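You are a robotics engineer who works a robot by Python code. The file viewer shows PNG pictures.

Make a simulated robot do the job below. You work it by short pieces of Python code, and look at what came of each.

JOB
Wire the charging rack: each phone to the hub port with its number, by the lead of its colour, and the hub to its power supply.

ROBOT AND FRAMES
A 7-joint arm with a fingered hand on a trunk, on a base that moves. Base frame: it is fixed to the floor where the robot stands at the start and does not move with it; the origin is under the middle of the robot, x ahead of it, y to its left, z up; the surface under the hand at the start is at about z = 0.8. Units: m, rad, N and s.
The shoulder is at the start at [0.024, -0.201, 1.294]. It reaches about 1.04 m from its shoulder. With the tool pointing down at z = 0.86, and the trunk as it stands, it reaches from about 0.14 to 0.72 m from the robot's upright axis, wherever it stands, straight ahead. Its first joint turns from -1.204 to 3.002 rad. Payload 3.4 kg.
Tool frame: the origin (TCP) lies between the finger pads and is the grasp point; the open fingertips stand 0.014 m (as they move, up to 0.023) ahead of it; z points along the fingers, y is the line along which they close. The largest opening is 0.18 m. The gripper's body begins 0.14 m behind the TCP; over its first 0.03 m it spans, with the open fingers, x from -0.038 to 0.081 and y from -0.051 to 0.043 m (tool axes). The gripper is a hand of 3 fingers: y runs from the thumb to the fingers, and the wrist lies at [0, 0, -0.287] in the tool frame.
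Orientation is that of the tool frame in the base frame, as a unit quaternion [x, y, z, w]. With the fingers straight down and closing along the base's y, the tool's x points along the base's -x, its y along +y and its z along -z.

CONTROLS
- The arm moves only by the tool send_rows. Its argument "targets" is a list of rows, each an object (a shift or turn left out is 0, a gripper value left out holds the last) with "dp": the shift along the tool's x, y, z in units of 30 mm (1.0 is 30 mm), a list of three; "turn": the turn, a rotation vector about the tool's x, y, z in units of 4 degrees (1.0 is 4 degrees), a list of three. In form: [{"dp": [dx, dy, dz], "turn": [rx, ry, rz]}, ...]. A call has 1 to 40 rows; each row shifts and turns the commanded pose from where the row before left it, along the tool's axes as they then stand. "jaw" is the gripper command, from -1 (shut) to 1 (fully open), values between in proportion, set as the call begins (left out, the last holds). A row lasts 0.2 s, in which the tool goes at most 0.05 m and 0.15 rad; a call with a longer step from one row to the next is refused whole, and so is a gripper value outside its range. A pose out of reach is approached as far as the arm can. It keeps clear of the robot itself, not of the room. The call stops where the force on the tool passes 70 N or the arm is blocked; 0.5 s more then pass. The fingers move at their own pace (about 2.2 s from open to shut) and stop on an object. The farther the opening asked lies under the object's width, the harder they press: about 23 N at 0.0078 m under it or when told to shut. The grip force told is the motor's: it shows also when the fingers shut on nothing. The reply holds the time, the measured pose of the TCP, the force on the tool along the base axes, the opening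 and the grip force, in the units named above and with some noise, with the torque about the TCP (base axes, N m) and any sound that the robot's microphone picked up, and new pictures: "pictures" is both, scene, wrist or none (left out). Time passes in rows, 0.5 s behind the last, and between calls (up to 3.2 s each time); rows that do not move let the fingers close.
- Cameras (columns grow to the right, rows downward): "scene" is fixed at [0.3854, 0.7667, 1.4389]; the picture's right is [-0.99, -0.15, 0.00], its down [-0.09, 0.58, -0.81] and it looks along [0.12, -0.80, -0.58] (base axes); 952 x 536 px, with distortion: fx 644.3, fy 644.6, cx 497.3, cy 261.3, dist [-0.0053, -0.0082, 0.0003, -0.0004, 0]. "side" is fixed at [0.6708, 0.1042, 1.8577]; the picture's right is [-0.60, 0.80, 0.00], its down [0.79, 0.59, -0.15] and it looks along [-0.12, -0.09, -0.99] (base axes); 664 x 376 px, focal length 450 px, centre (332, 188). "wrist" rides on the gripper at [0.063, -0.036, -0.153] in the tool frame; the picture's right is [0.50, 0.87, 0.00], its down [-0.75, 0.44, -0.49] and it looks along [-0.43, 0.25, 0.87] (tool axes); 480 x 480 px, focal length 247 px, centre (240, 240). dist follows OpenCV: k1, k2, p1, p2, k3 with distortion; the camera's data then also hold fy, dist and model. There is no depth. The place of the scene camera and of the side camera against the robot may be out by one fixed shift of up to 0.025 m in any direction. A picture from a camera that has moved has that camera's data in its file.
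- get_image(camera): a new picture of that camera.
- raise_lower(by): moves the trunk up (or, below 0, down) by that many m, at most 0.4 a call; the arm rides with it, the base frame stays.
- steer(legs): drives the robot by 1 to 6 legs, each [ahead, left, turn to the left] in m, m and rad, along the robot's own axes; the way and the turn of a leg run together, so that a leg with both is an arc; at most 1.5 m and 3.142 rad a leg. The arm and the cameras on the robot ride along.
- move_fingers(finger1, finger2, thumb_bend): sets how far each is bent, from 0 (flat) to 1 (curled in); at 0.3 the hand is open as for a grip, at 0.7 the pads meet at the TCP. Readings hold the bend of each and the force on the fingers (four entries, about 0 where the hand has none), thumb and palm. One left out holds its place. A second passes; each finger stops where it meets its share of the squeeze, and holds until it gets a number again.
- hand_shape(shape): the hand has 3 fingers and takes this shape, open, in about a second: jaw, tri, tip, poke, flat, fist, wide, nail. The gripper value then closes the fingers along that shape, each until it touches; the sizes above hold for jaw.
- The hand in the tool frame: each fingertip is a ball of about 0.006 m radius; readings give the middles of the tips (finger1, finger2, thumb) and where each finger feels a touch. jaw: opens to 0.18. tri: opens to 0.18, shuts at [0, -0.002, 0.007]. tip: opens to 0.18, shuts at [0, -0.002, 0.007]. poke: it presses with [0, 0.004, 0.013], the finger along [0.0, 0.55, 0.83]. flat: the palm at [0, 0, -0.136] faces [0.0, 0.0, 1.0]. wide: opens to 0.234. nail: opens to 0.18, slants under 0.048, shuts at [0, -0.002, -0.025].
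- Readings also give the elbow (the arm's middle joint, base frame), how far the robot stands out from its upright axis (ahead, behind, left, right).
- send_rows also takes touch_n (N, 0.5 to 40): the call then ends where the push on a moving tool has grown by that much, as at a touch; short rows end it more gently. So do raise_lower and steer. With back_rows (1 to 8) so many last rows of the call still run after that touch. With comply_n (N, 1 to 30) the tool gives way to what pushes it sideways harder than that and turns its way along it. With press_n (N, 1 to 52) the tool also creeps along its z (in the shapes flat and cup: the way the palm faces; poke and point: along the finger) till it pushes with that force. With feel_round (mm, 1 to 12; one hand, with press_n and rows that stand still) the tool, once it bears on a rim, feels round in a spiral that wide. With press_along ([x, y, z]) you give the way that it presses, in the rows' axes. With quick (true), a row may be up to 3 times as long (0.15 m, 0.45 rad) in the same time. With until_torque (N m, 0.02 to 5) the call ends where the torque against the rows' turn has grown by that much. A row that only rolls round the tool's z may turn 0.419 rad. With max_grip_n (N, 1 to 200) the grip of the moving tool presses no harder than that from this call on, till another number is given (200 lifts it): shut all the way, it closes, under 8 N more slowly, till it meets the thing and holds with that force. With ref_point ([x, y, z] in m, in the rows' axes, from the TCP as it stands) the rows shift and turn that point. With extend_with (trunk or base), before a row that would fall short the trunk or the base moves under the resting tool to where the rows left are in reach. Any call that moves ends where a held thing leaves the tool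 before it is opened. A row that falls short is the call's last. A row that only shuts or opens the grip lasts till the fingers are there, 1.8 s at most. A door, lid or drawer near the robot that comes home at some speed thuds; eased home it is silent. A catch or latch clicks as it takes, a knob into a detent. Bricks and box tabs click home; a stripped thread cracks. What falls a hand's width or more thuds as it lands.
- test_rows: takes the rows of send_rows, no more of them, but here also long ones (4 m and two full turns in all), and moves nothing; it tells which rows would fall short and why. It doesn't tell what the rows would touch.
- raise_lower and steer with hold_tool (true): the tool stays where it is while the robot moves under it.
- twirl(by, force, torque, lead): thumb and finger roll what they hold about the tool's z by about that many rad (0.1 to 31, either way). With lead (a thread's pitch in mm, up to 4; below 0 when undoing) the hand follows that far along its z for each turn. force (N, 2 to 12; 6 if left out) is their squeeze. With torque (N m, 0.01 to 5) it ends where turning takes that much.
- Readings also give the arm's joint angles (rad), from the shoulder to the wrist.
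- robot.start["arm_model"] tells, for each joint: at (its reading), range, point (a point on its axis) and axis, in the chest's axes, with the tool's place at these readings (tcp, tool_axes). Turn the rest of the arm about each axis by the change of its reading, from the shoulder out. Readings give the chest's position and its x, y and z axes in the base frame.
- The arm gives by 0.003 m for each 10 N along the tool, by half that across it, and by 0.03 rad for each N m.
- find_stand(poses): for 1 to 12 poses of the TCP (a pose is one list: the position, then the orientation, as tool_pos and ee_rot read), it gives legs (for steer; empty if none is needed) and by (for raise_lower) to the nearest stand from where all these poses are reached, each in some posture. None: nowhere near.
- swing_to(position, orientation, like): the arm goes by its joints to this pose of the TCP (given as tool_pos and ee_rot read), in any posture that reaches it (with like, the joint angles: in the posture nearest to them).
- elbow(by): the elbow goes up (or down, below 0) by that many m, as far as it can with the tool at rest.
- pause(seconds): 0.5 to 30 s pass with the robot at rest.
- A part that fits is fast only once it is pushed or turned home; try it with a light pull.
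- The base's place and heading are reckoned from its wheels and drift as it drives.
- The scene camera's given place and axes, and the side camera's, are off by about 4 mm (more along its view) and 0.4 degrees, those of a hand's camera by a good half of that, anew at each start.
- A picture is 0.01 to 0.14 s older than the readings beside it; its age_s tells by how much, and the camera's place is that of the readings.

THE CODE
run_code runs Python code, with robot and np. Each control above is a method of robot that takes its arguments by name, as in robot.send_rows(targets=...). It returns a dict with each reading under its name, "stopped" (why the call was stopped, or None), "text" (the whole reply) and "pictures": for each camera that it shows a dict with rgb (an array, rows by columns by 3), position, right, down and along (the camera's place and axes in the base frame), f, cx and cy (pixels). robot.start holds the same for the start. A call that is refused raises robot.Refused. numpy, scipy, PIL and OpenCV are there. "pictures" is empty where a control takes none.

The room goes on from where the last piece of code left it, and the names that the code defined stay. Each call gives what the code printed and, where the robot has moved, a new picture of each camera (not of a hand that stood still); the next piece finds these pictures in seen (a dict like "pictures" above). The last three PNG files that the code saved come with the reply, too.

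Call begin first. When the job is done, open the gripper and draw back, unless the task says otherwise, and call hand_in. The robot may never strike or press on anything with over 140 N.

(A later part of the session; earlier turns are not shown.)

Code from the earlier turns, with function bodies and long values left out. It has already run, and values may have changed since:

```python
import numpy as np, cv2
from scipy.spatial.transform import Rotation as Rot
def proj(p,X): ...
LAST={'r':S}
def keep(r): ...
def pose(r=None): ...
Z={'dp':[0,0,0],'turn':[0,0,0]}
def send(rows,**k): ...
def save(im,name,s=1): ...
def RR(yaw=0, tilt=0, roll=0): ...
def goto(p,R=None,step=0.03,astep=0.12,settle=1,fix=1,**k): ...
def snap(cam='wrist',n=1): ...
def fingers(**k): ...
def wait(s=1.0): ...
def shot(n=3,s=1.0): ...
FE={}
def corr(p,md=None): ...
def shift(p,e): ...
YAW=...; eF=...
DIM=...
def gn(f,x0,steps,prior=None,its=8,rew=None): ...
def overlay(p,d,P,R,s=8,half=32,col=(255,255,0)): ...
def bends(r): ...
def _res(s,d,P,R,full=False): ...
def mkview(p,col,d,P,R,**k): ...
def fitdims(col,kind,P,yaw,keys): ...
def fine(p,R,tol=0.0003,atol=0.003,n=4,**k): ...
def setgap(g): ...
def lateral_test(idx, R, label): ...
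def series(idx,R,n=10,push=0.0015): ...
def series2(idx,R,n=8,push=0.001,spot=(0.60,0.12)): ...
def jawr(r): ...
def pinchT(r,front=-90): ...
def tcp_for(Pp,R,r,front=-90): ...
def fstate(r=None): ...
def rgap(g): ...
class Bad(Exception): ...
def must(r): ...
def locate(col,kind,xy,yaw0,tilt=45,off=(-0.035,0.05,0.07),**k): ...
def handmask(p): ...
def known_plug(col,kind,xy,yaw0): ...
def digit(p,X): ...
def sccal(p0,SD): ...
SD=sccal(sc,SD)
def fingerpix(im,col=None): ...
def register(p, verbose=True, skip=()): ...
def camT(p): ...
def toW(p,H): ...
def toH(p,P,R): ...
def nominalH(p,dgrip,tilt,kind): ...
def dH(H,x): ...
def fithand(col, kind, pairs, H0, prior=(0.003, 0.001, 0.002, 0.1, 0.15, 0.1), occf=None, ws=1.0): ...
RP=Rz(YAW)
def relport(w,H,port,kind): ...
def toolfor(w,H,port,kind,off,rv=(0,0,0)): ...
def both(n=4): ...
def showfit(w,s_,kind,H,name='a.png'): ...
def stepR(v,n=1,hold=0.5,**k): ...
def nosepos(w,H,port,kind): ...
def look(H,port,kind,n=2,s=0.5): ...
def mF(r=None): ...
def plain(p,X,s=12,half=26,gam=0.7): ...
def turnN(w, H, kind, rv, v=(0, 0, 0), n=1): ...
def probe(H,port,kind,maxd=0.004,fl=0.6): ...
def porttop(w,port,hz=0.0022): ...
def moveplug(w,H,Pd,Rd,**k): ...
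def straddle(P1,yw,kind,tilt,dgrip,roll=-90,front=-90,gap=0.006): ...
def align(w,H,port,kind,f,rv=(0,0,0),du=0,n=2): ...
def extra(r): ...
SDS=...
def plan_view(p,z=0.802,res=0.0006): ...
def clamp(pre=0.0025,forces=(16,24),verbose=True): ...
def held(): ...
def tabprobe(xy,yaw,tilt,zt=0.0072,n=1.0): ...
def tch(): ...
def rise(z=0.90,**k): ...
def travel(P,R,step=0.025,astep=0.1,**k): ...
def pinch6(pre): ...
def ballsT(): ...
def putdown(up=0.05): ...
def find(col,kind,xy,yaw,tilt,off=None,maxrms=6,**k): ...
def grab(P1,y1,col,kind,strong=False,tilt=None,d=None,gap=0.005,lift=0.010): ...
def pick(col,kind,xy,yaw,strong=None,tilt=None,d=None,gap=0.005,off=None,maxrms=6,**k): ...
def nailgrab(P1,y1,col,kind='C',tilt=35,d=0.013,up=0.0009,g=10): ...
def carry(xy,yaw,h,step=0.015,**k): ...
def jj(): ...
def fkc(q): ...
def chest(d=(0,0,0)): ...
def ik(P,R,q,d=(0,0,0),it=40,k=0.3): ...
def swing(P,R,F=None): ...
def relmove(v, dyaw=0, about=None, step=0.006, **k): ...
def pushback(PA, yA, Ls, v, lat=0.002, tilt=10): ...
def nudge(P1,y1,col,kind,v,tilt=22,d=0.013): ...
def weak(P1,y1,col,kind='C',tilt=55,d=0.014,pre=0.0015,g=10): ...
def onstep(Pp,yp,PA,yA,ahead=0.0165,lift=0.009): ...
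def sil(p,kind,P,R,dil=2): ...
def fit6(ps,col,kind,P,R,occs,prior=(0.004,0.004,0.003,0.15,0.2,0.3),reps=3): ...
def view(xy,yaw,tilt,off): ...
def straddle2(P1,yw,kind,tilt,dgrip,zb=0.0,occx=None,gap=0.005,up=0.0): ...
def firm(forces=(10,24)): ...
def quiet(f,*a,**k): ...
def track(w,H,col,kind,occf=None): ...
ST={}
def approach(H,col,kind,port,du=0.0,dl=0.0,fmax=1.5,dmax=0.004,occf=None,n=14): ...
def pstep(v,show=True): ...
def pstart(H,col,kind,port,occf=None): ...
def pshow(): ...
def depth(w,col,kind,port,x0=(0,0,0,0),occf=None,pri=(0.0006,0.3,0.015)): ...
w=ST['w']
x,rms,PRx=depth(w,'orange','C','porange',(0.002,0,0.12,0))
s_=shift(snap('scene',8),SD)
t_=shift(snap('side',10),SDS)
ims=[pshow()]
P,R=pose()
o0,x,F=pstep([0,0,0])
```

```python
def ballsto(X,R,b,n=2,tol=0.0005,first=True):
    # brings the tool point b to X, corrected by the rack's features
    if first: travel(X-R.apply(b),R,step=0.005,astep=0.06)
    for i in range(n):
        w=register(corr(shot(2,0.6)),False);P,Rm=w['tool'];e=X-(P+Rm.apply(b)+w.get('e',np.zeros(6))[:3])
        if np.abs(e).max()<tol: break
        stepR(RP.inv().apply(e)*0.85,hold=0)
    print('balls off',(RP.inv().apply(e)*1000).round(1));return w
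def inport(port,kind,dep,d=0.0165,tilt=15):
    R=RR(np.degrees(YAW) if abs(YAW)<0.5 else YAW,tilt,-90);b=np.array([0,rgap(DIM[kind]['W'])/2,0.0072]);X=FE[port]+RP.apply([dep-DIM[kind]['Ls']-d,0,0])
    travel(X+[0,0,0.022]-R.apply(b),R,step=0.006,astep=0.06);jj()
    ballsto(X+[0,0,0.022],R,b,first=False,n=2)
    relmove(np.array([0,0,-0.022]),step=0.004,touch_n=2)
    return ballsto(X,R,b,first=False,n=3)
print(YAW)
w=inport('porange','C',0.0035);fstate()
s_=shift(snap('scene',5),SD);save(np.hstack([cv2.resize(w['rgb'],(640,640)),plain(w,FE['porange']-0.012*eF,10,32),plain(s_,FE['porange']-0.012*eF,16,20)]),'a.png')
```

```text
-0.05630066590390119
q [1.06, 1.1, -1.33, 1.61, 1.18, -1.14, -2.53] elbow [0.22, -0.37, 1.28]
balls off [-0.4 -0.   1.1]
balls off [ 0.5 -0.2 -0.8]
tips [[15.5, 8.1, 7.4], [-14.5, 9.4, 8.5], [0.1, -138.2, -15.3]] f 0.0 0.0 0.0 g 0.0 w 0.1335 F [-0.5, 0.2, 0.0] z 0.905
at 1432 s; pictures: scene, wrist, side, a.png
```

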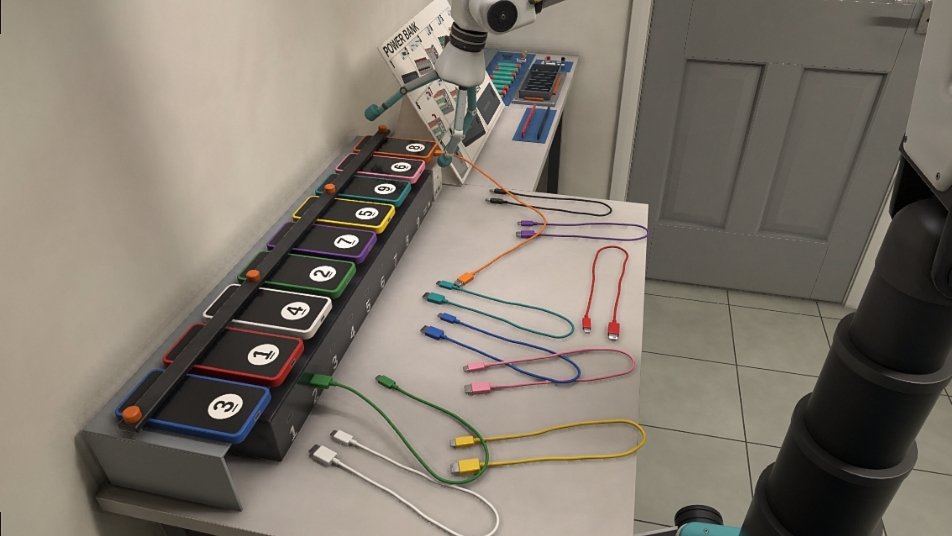

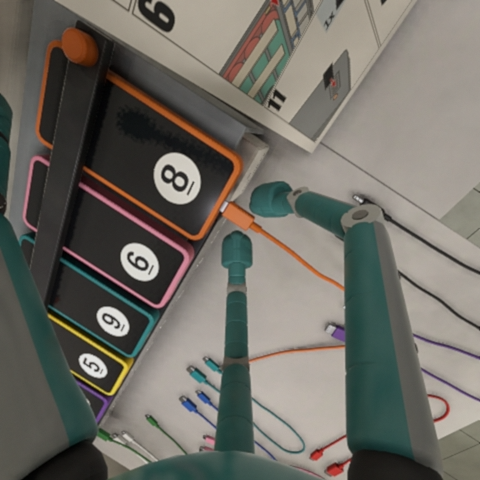

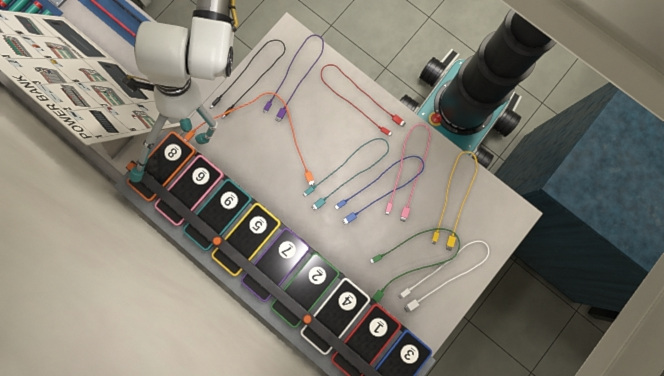

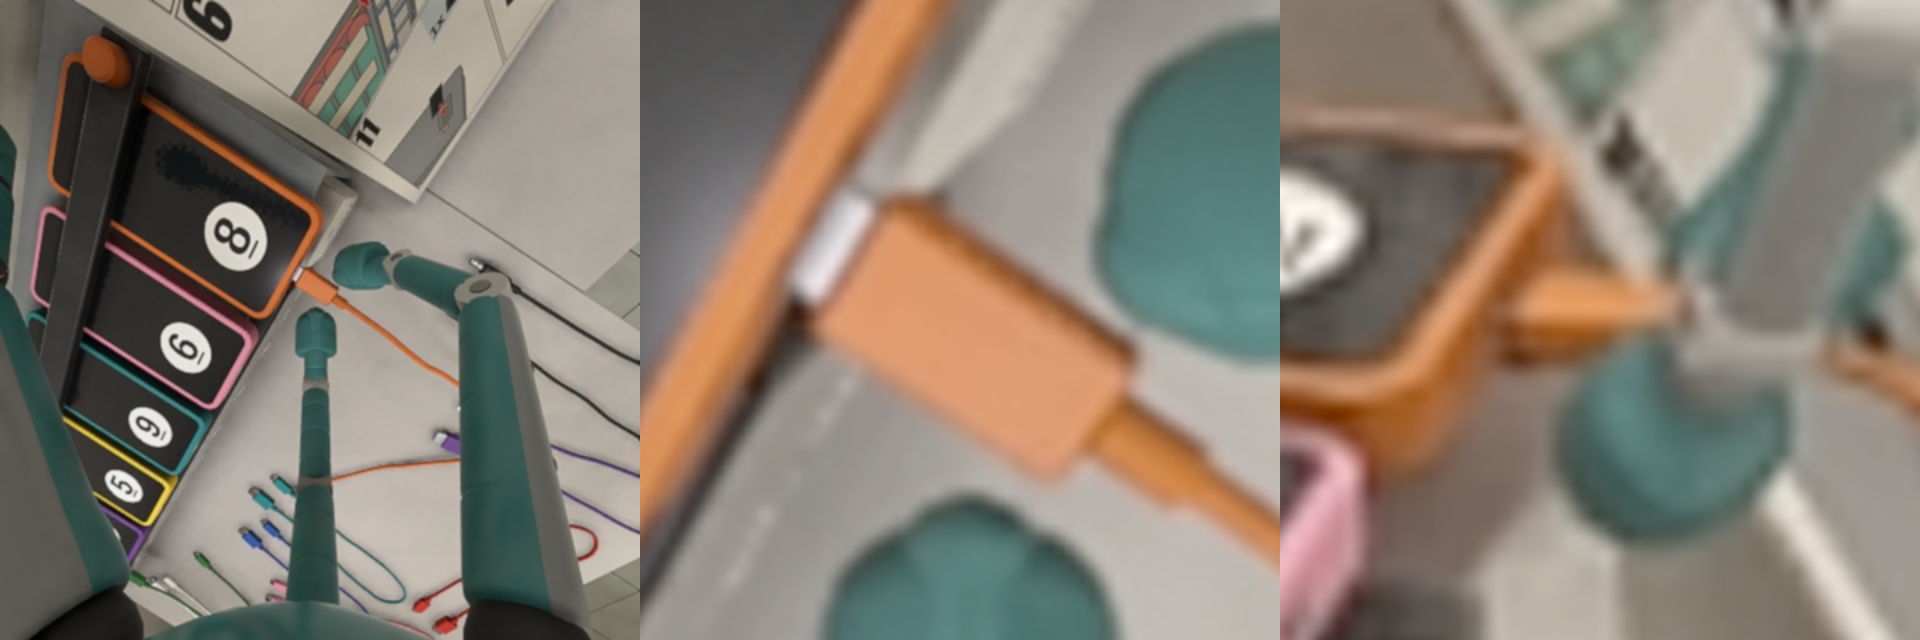

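```python
w=register(corr(shot(2,0.5)),False);x,rms,PRx=depth(w,'orange','C','porange',(0.0035,0,0,0));print(x[:2]*1e3,np.degrees(x[2:]))
pstart(toH(w,*PRx),'orange','C','porange');ST['x']=x
send([Z],max_grip_n=30);fingers(finger1=0.82,finger2=0.82);print(extra(LAST['r']));fingers(thumb_bend=0.0);fstate()
o0,x,F=pstep([0,0,0]);ims=[pshow()]
for i in range(5):
    o0,x,F=pstep([0.0015,np.clip(0.0004*F[1],-0.0005,0.0005),np.clip(0.0005*F[2],-0.001,0.001)])
    if F[0]<-10.5 or x[0]>0.0062: break
ims.append(pshow());save(np.vstack(ims),'a.png');fstate()
```

```text
[2.8776 0.2976] [ 0.8438 -0.3316]
{}
tips [[9.6, 3.0, 5.4], [-10.0, 3.4, 5.0], [0.1, -138.2, -15.3]] f 8.8 8.9 0.0 g 8.5 w 0.1273 F [-3.45, 0.62, 0.13] z 0.9049
hand [ 0.9  0.3 -1.1] depth 3.0 side 0.5 pitch 11 yaw -1 rms 10 F [-3.6  0.2  0.1] ff [9.0, 8.9]  
hand [ 1.4  0.2 -1.4] depth 2.8 side 0.5 pitch 10 yaw -1 rms 9 F [-4.7  0.  -0.1] ff [9.1, 9.0]  
hand [ 2.4  0.6 -1.4] depth 2.6 side 0.5 pitch 13 yaw -1 rms 9 F [-5.9  0.1  0.3] ff [9.4, 9.0]  
hand [ 3.1 -0.  -2. ] depth 2.8 side 0.4 pitch 10 yaw -0 rms 9 F [-6.7  0.7 -0.1] ff [9.2, 9.2]  
hand [ 4.2  0.2 -0.8] depth 2.7 side 0.3 pitch 15 yaw -0 rms 9 F [-7.5  0.3  0.1] ff [9.4, 9.2]  
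hand [ 6.2  0.6 -0.2] depth 3.1 side 0.3 pitch 20 yaw -1 rms 9 F [-7.9  0.4 -0. ] ff [9.6, 8.9]  
tips [[8.9, 7.0, 4.3], [-9.8, 3.4, 5.1], [0.1, -138.2, -15.3]] f 9.6 8.9 0.0 g 9.4 w 0.1315 F [-7.87, 1.09, -0.09] z 0.9042
at 1445 s; pictures: scene, wrist, side, a.png
```

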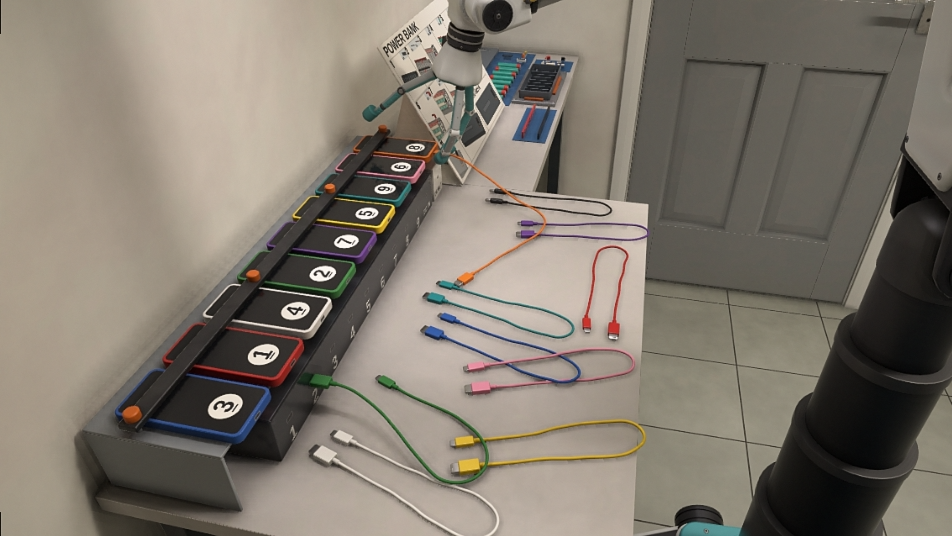

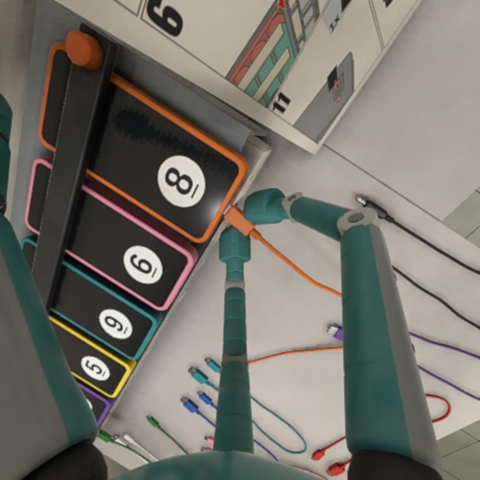

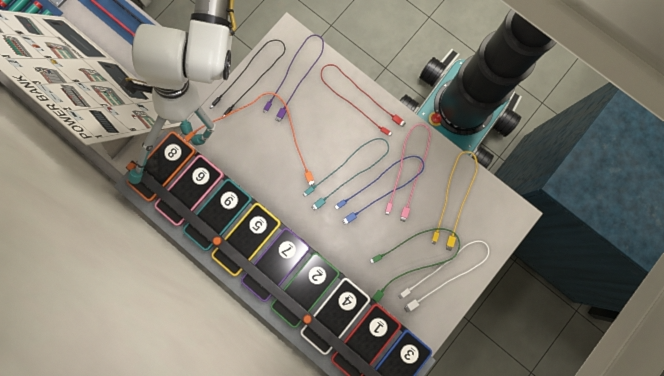

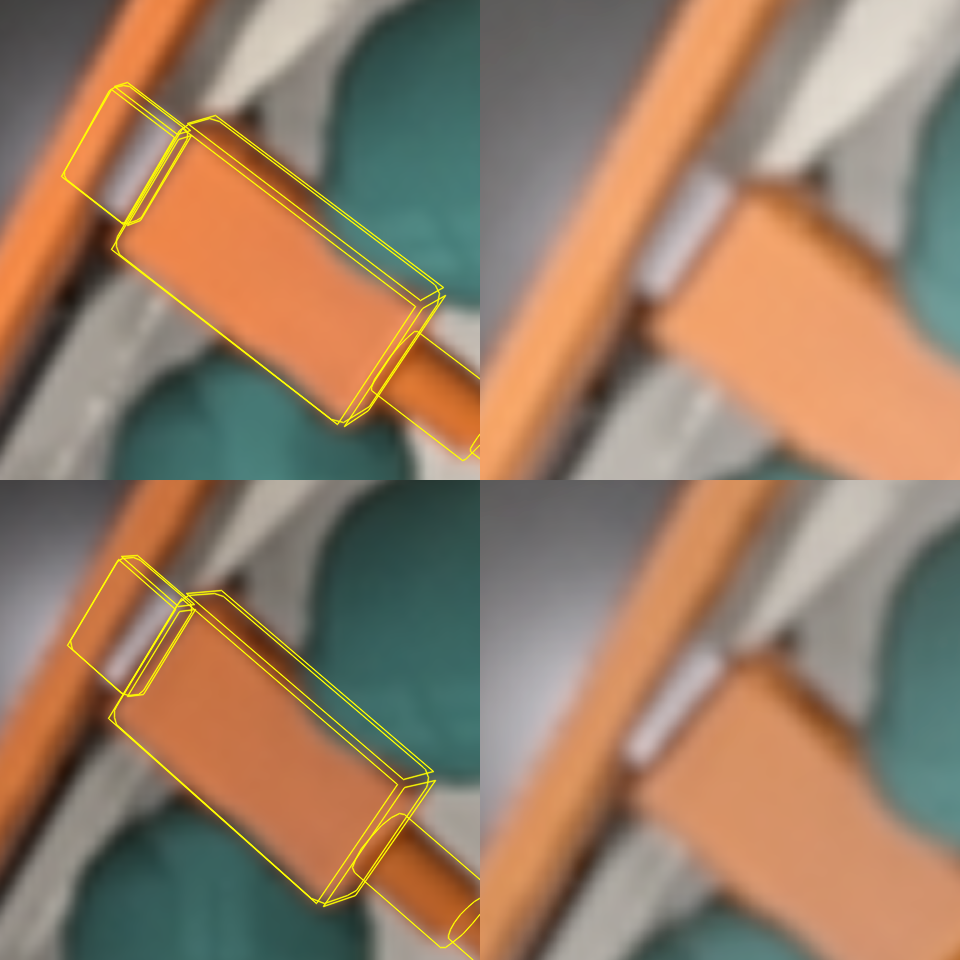

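```python
s_=shift(snap('scene',8),SD);t_=shift(snap('side',10),SDS);w=ST['w'];PRx=ST['PR']
P0,R0=FE['porange']+RP.apply([0.0038-0.0062,0,0]),RP
print(LAST['r'].get('touch'),LAST['r']['moment'])
save(np.vstack([np.hstack([overlay(w,DIM['C'],P0,R0,6,48),overlay(s_,DIM['C'],P0,R0,12,24),overlay(t_,DIM['C'],P0,R0,12,24)])]),'a.png')
o0,x,F=pstep([-0.004,0,0]);fstate();print(LAST['r'].get('touch'))
s_=shift(snap('scene',8),SD);t_=shift(snap('side',10),SDS);w=ST['w']
save(np.vstack([np.hstack([overlay(w,DIM['C'],P0,R0,6,48),overlay(s_,DIM['C'],P0,R0,12,24),overlay(t_,DIM['C'],P0,R0,12,24)])]),'b.png')
```

```text
[[0.0044, 0.0063, 0.005], [-0.0068, 0.0046, 0.0051], None] [-0.01, 0.04, 0.01]
hand [ 4.3  1.1 -0.4] depth 3.3 side 0.4 pitch 21 yaw -1 rms 10 F [-4.1 -0.   0.1] ff [8.5, 8.0]  
tips [[8.7, 5.0, 4.4], [-10.0, 2.5, 4.4], [0.1, -138.2, -15.3]] f 8.5 8.0 0.0 g 8.3 w 0.1297 F [-4.05, 0.43, 0.06] z 0.9049
[[0.0043, 0.0045, 0.0053], [-0.0061, 0.0034, 0.0051], None]
at 1446 s; pictures: scene, wrist, side, a.png, b.png
```

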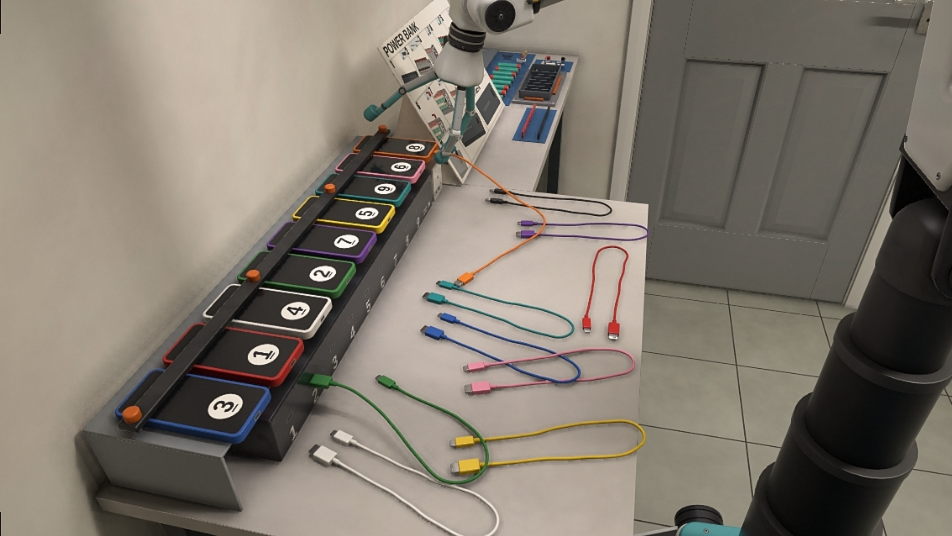

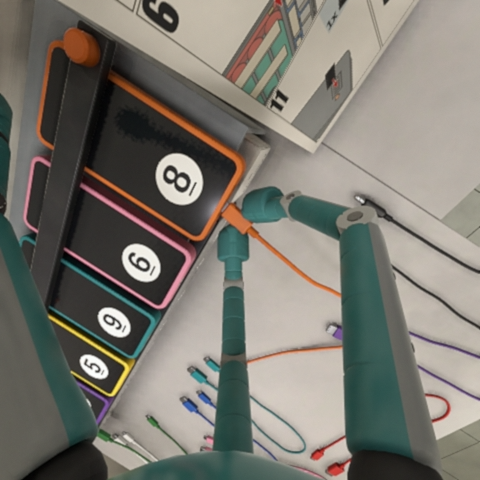

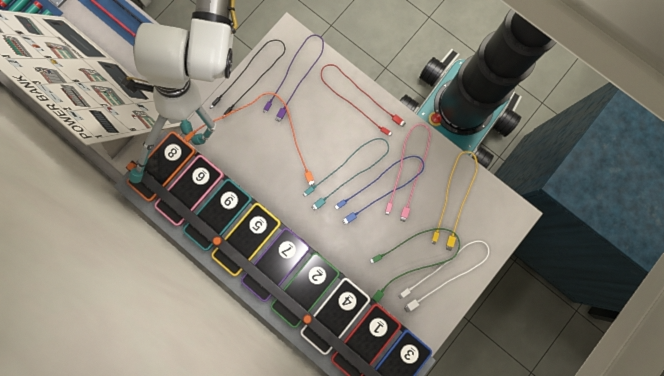

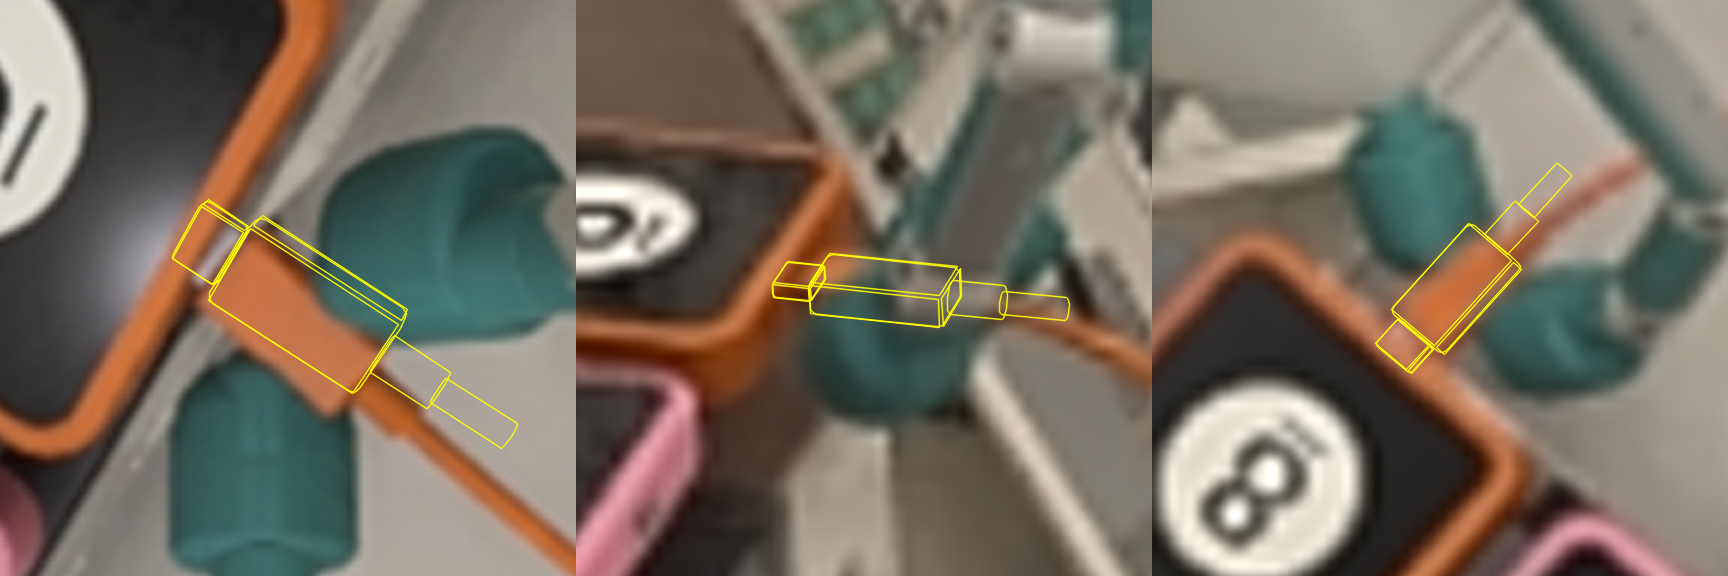

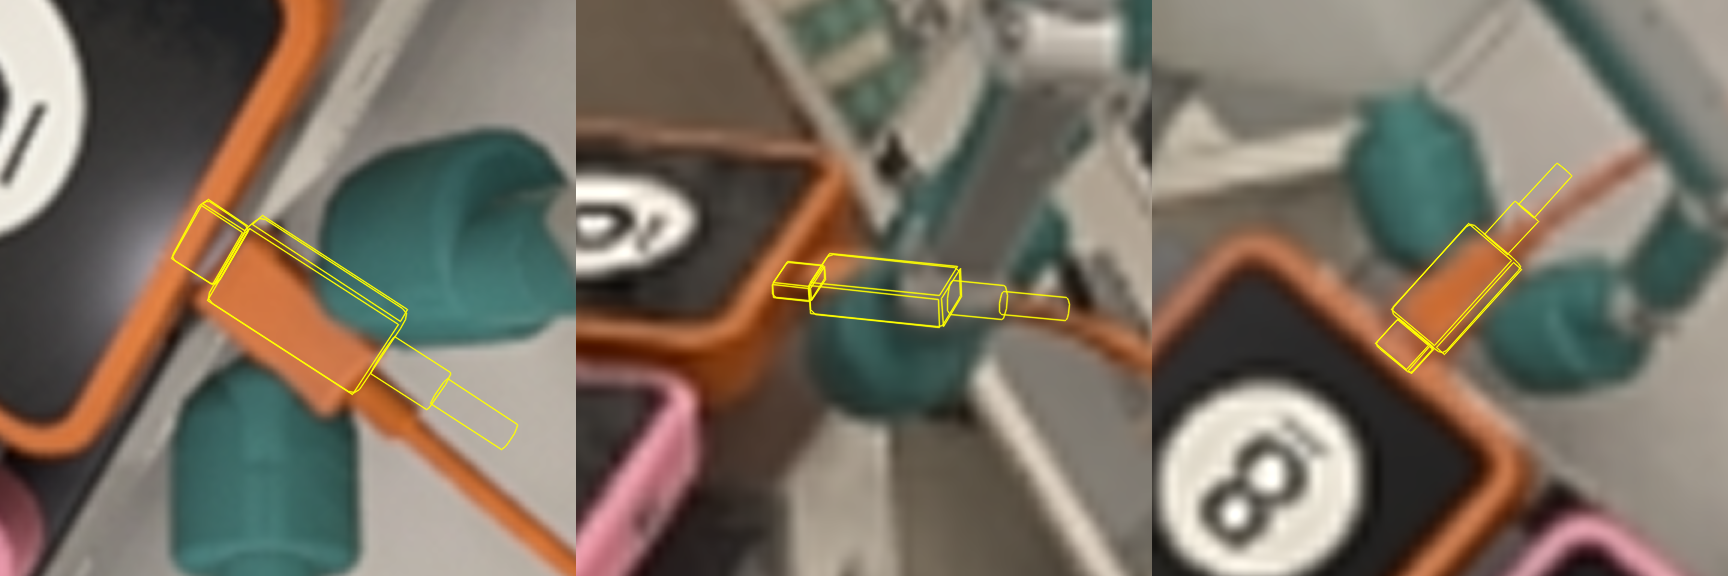

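```python
def pstep(v,show=True):
    if np.any(v): stepR(v,hold=0)
    ex=extra(LAST['r']);w=register(corr(shot(2,0.7)),False);F=mF()-ST['F0'];ST['w']=w;o0=nosepos(w,ST['H'],ST['port'],ST['kind'])
    x0=ST.get('x');x0=np.array([o0[0]+F[0]*0.0006,0,0,0]) if x0 is None else x0
    x,rms,ST['PR']=depth(w,ST['col'],ST['kind'],ST['port'],x0,ST.get('occf'),ST.get('pri',(0.0006,0.3,0.015)));ST['x']=x;ff=LAST['r']['finger forces']
    if show: print('hand',(o0*1000).round(1),'depth %.1f side %.1f pitch %.0f yaw %.0f rms %.0f'%(x[0]*1e3,x[1]*1e3,np.degrees(x[2]),np.degrees(x[3]),rms),'F',F.round(1),'ff',ff[:2],ex or '',extra(LAST['r']) or '')
    return o0,x,F
ST['pri']=(0.0006,0.02,0.3);ST['x']=np.array([0.004,0,0,-0.14])
o0,x,F=pstep([0,0,0]);ims=[pshow()]
for i in range(3):
    o0,x,F=pstep([0,np.clip(x[3]*0.016,-0.002,0.002),0])
    if abs(x[3])<0.03: break
ims.append(pshow())
for i in range(5):
    o0,x,F=pstep([0.002,np.clip(x[3]*0.012,-0.001,0.001),0])
    if F[0]<-9.3 or x[0]>0.0062: break
ims.append(pshow());save(np.vstack(ims),'a.png');fstate()
```

```text
hand [ 4.2  1.1 -0.4] depth 4.5 side 0.2 pitch -0 yaw -9 rms 9 F [-3.9 -0.8  0.2] ff [8.5, 8.0]  
hand [ 3.7 -0.2 -0.6] depth 4.4 side 0.1 pitch -0 yaw -7 rms 9 F [-4.1  0.9  0.3] ff [8.1, 8.9]  
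hand [ 3.3 -1.6 -0.1] depth 4.5 side 0.1 pitch 0 yaw -4 rms 9 F [-3.2  0.8 -0. ] ff [7.9, 9.0]  
hand [ 3.7 -2.3 -1. ] depth 4.6 side 0.2 pitch -0 yaw -1 rms 9 F [-4.5  1.6  0.4] ff [7.8, 9.6]  
hand [ 4.3 -3.1 -1.4] depth 4.5 side 0.2 pitch -0 yaw 2 rms 8 F [-5.3  1.8  0.2] ff [7.6, 10.0]  
hand [ 5.6 -3.4 -1.6] depth 4.2 side 0.3 pitch -0 yaw 4 rms 9 F [-7.7  1.4  0.1] ff [8.3, 10.2]  
hand [ 7.8 -4.1 -0.7] depth 4.9 side 0.4 pitch 0 yaw 7 rms 9 F [-7.9 -0.1  0.3] ff [8.7, 9.9] {'heard': 'snap'} 
hand [ 9.6 -3.2 -1.8] depth 5.2 side 0.5 pitch 0 yaw 9 rms 11 F [-8.2 -1.3 -0. ] ff [9.1, 9.4]  
hand [12.4 -2.3 -0.7] depth 5.5 side 0.4 pitch -0 yaw 6 rms 9 F [-8.5 -1.5 -0.2] ff [9.3, 9.4]  
tips [[10.2, 4.2, 3.6], [-8.9, 7.8, 4.6], [0.1, -138.2, -15.3]] f 9.3 9.4 0.1 g 9.4 w 0.1286 F [-8.56, -0.79, -0.23] z 0.9034
at 1457 s; pictures: scene, wrist, side, a.png
```

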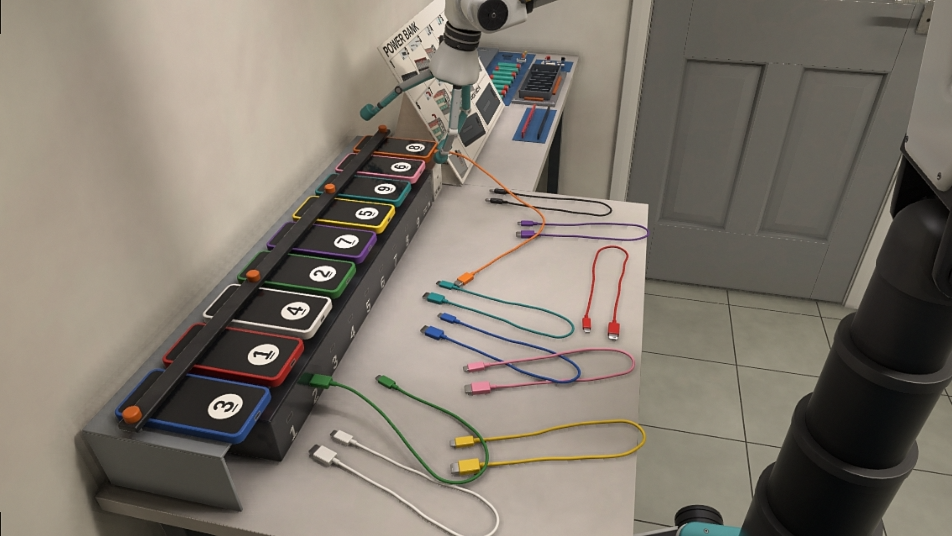

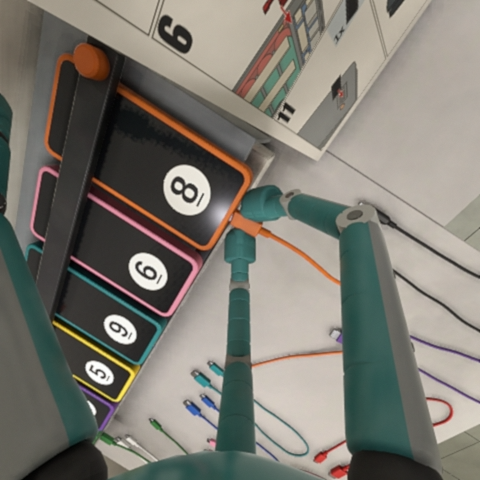

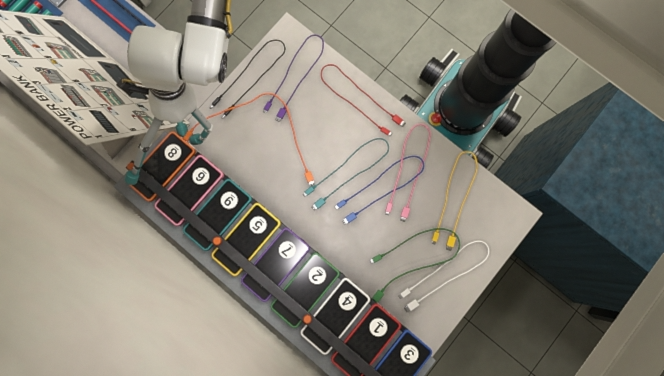

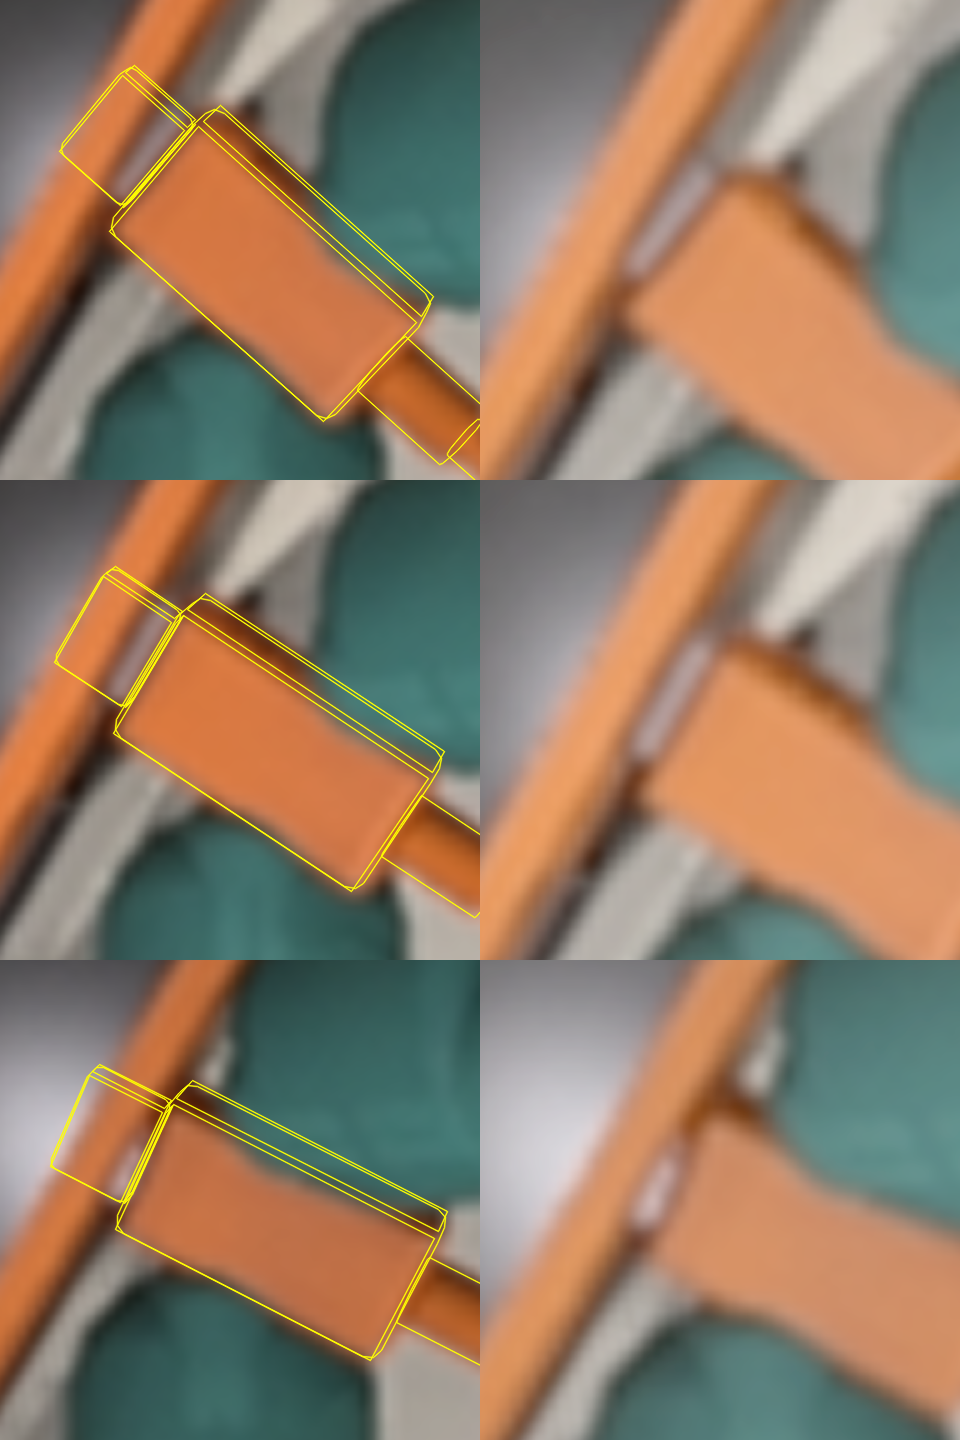

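```python
HEARD=[]
_keep=keep
def keep(r):
    LAST['r']=r
    if 'heard' in r: HEARD.append((r.get('t'),r['heard']));print('   HEARD',r['heard'],'at',r.get('t'))
    return r
o0,x,F=pstep([-0.002,0.0012,0])
o0,x,F=pstep([0,np.clip(x[3]*0.012,-0.001,0.001),0])
o0,x,F=pstep([0.0015,np.clip(x[3]*0.012,-0.001,0.001),0]);ims=[pshow()]
for i in range(6):
    o0,x,F=pstep([-0.003 if F[0]<-1.5 else -0.0012,0,0])
    if F[0]>3: break
ims.append(pshow());save(np.vstack(ims),'a.png');fstate()
```

```text
hand [11.  -1.7 -0.8] depth 5.7 side 0.4 pitch -0 yaw 3 rms 10 F [-6.6 -1.7  0.1] ff [9.1, 8.0]  
hand [11.  -1.7 -0.8] depth 5.8 side 0.4 pitch -0 yaw 3 rms 10 F [-6.1 -1.9  0.1] ff [9.0, 8.0]  
hand [12.  -1.5 -0.8] depth 6.1 side 0.4 pitch -0 yaw 3 rms 11 F [-7.9 -2.1 -0. ] ff [9.6, 8.4]  
hand [10.2 -0.6 -0.3] depth 6.3 side 0.4 pitch 0 yaw -1 rms 11 F [-5.  -2.  -0.5] ff [9.0, 7.7]  
hand [8.4 0.5 0.2] depth 7.2 side 0.2 pitch 0 yaw -5 rms 14 F [-1.8 -2.1 -1.6] ff [9.2, 7.4]  
hand [ 6.6  0.5 -0.4] depth 8.7 side 0.4 pitch 0 yaw -5 rms 16 F [ 0.3 -1.6  0.1] ff [8.8, 7.6]  
hand [ 5.5  0.6 -0.4] depth 10.1 side 0.1 pitch -0 yaw -5 rms 18 F [ 1.2 -1.6  0.2] ff [8.8, 7.4]  
hand [ 4.6  0.7 -0.9] depth 10.3 side 0.1 pitch 0 yaw -5 rms 18 F [ 2.8 -1.8  0.2] ff [8.8, 7.6]  
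hand [ 3.9  1.3 -1. ] depth 10.4 side 0.1 pitch -0 yaw -6 rms 19 F [ 3.8 -2.3  0. ] ff [9.2, 7.4]  
tips [[10.4, -1.0, 3.9], [-9.1, -0.2, 2.9], [0.1, -138.2, -15.3]] f 9.2 7.4 0.0 g 8.4 w 0.1235 F [3.65, -2.31, -0.07] z 0.9055
at 1468 s; pictures: scene, wrist, side, a.png
```

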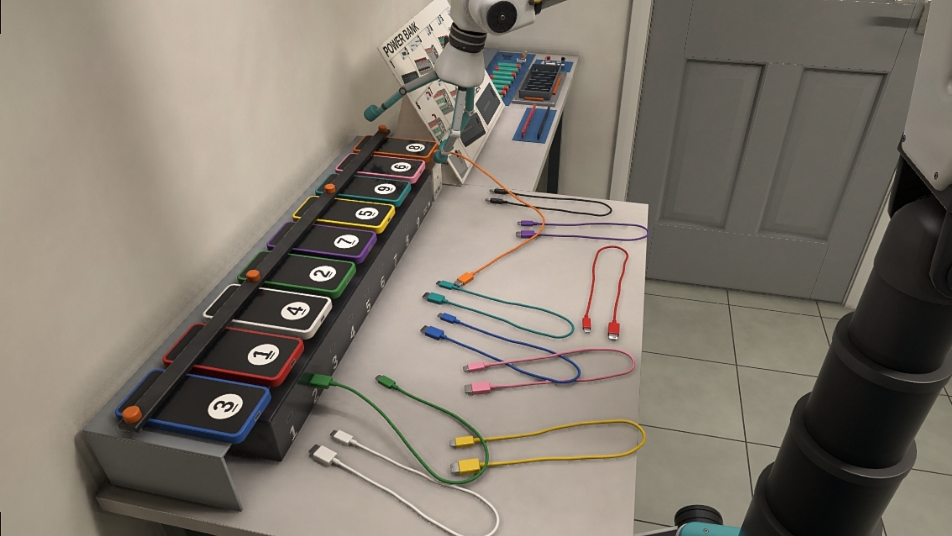

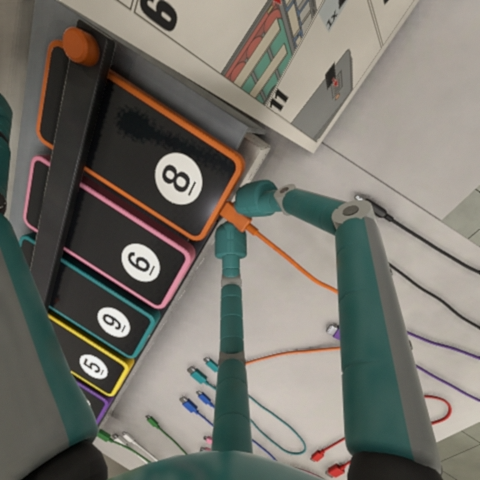

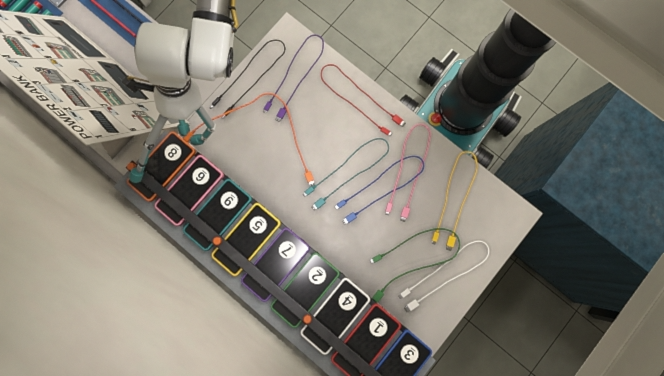

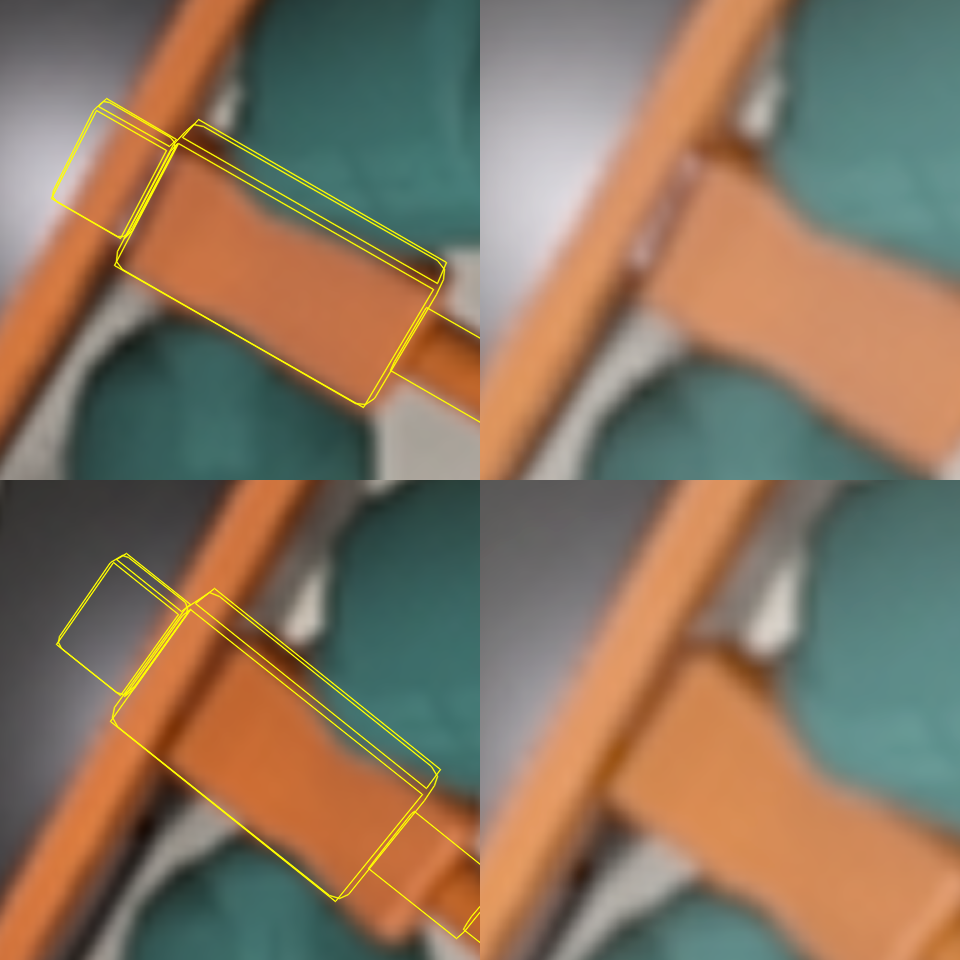

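```python
def fstep(v):
    stepR(v,hold=0);F=mF(wait(0.7))-ST['F0'];print('  F',F.round(1),LAST['r']['finger forces'][:2]);return F
F=fstep([0.003,-0.001,0])
for i in range(5):
    F=fstep([0.0015 if F[0]>-4 else 0,np.clip(0.0006*F[1],-0.001,0.001),np.clip(0.0004*F[2],-0.001,0.001)])
    if F[0]<-4 and abs(F[1])<0.8: break
def letgo(up=0.03,back=0.01,b=0.65):
    fingers(finger1=b,finger2=b);fingers(finger1=b,finger2=b);fstate()
    P,R=pose();goto(P+RP.apply([-0.004,0,0.012]),R,fix=0,step=0.004);P,R=pose();goto(P+RP.apply([0.004-back,0,up-0.012]),R,fix=0,step=0.008)
letgo()
w=register(corr(shot(3,0.5)));s_=shift(snap('scene',6),SD);P0=FE['porange']
save(np.hstack([overlay(w,DIM['C'],P0,RP,10,32),plain(w,P0-0.008*eF,10,32),plain(s_,P0-0.008*eF,16,20)]),'a.png')
```

```text
F [-0.4  0.3 -0.2] [8.1, 8.8]
  F [-1.8  0.2 -0.8] [8.9, 9.1]
  F [-3.2 -0.2  0.1] [8.9, 9.3]
  F [-3.9 -0.1 -0. ] [8.9, 9.3]
  F [-5.4 -0.1  0.1] [9.2, 9.3]
tips [[15.4, 8.3, 8.2], [-15.8, 9.8, 6.9], [0.1, -138.2, -15.3]] f 0.0 0.1 0.0 g 0.1 w 0.1336 F [-0.03, 0.17, -0.05] z 0.9069
reg ['Lteal', 'Lpink', 'Lorange'] shift mm [1.1 0.5 0.3] res px 0.05
at 1480 s; pictures: scene, wrist, side, a.png
```

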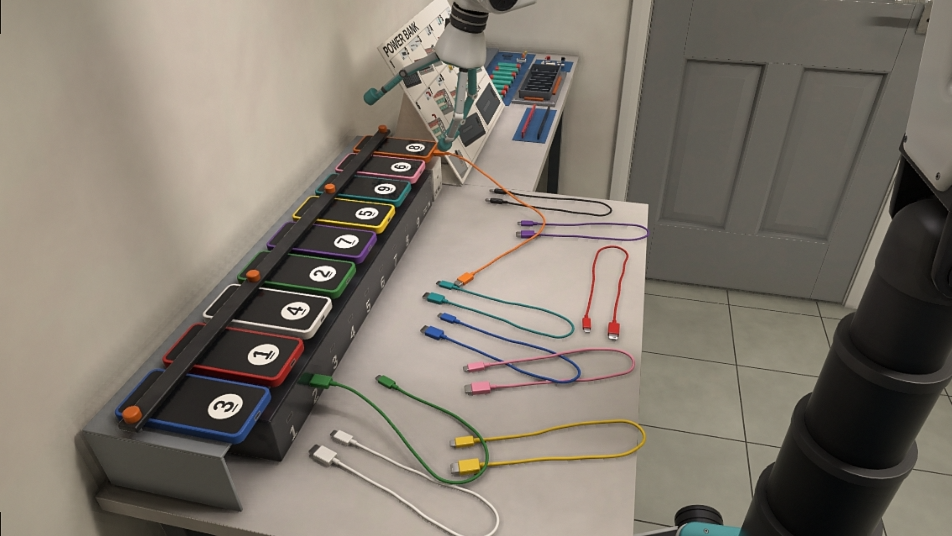

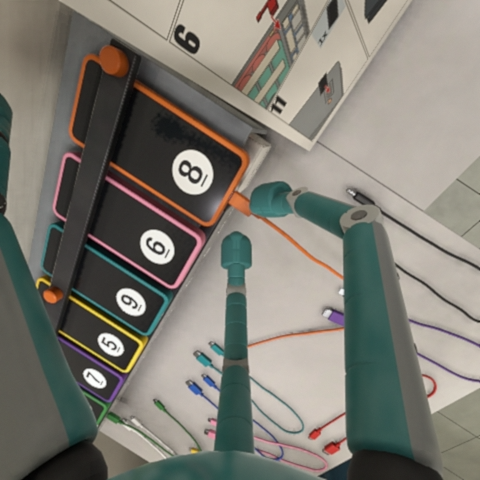

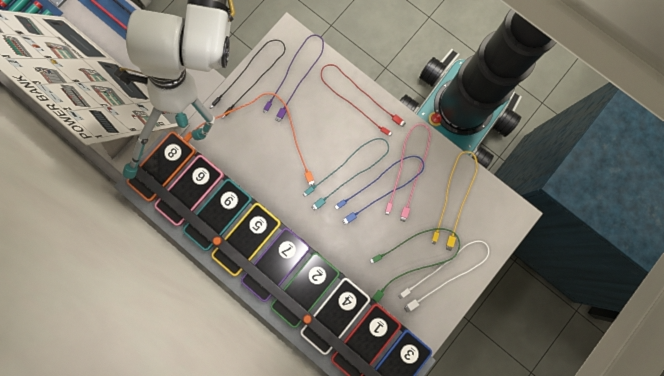

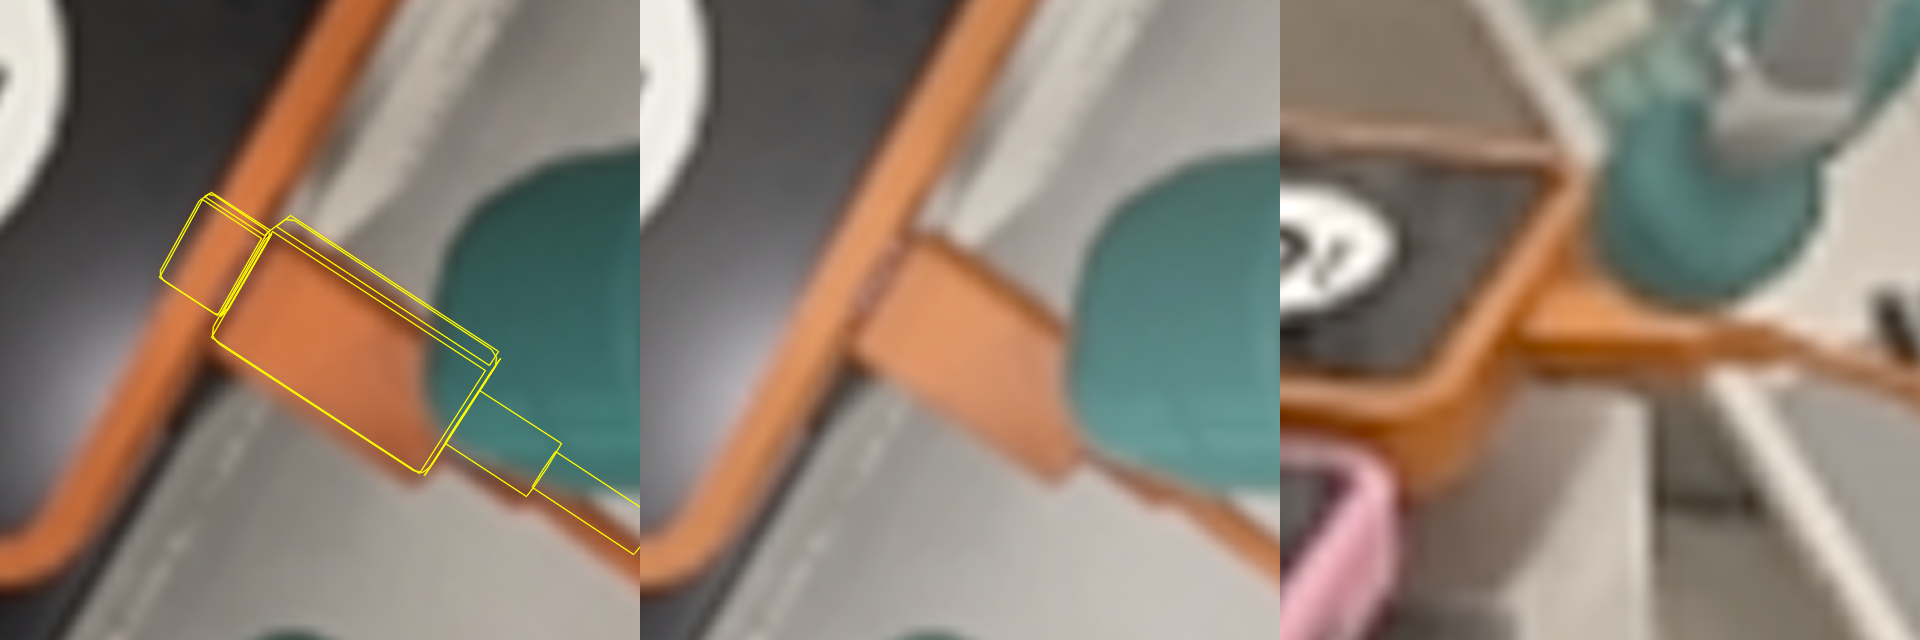

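```python
def leave(z=0.99,tilt=40):
    P,R=pose();yw=-3
    travel(np.r_[P[0]-0.02,P[1],max(P[2]+0.02,0.96)],R,step=0.012)
    travel(np.r_[P[0]-0.10,P[1]*0.9,z],RR(yw,tilt,-90),step=0.015,astep=0.06)
    send([Z]*10,jaw=jawr(0.021),max_grip_n=30)
leave();jj()
travel([0.53,-0.12,0.95],RR(15,45,-90));jj()
wait(0.5);save(plan_view(shift(snap('side',6),SDS)),'a.png')
P1,y1=find('orange','A',(0.552,-0.04),35,45,maxrms=12);jj()
```

```text
q [0.74, 1.54, -1.37, 2.21, 0.35, -0.74, -1.81] elbow [0.08, -0.43, 1.35]
q [0.61, 1.39, -1.43, 2.26, -0.03, -0.69, -1.77] elbow [0.11, -0.42, 1.3]
located orange A [ 0.57   -0.0426  0.8025] 58.1 rms 10.3 hidden corners 0
q [0.59, 1.21, -1.58, 2.07, -0.23, -0.46, -1.86] elbow [0.14, -0.39, 1.23]
at 1492 s; pictures: scene, wrist, side, a.png, loc.png
```

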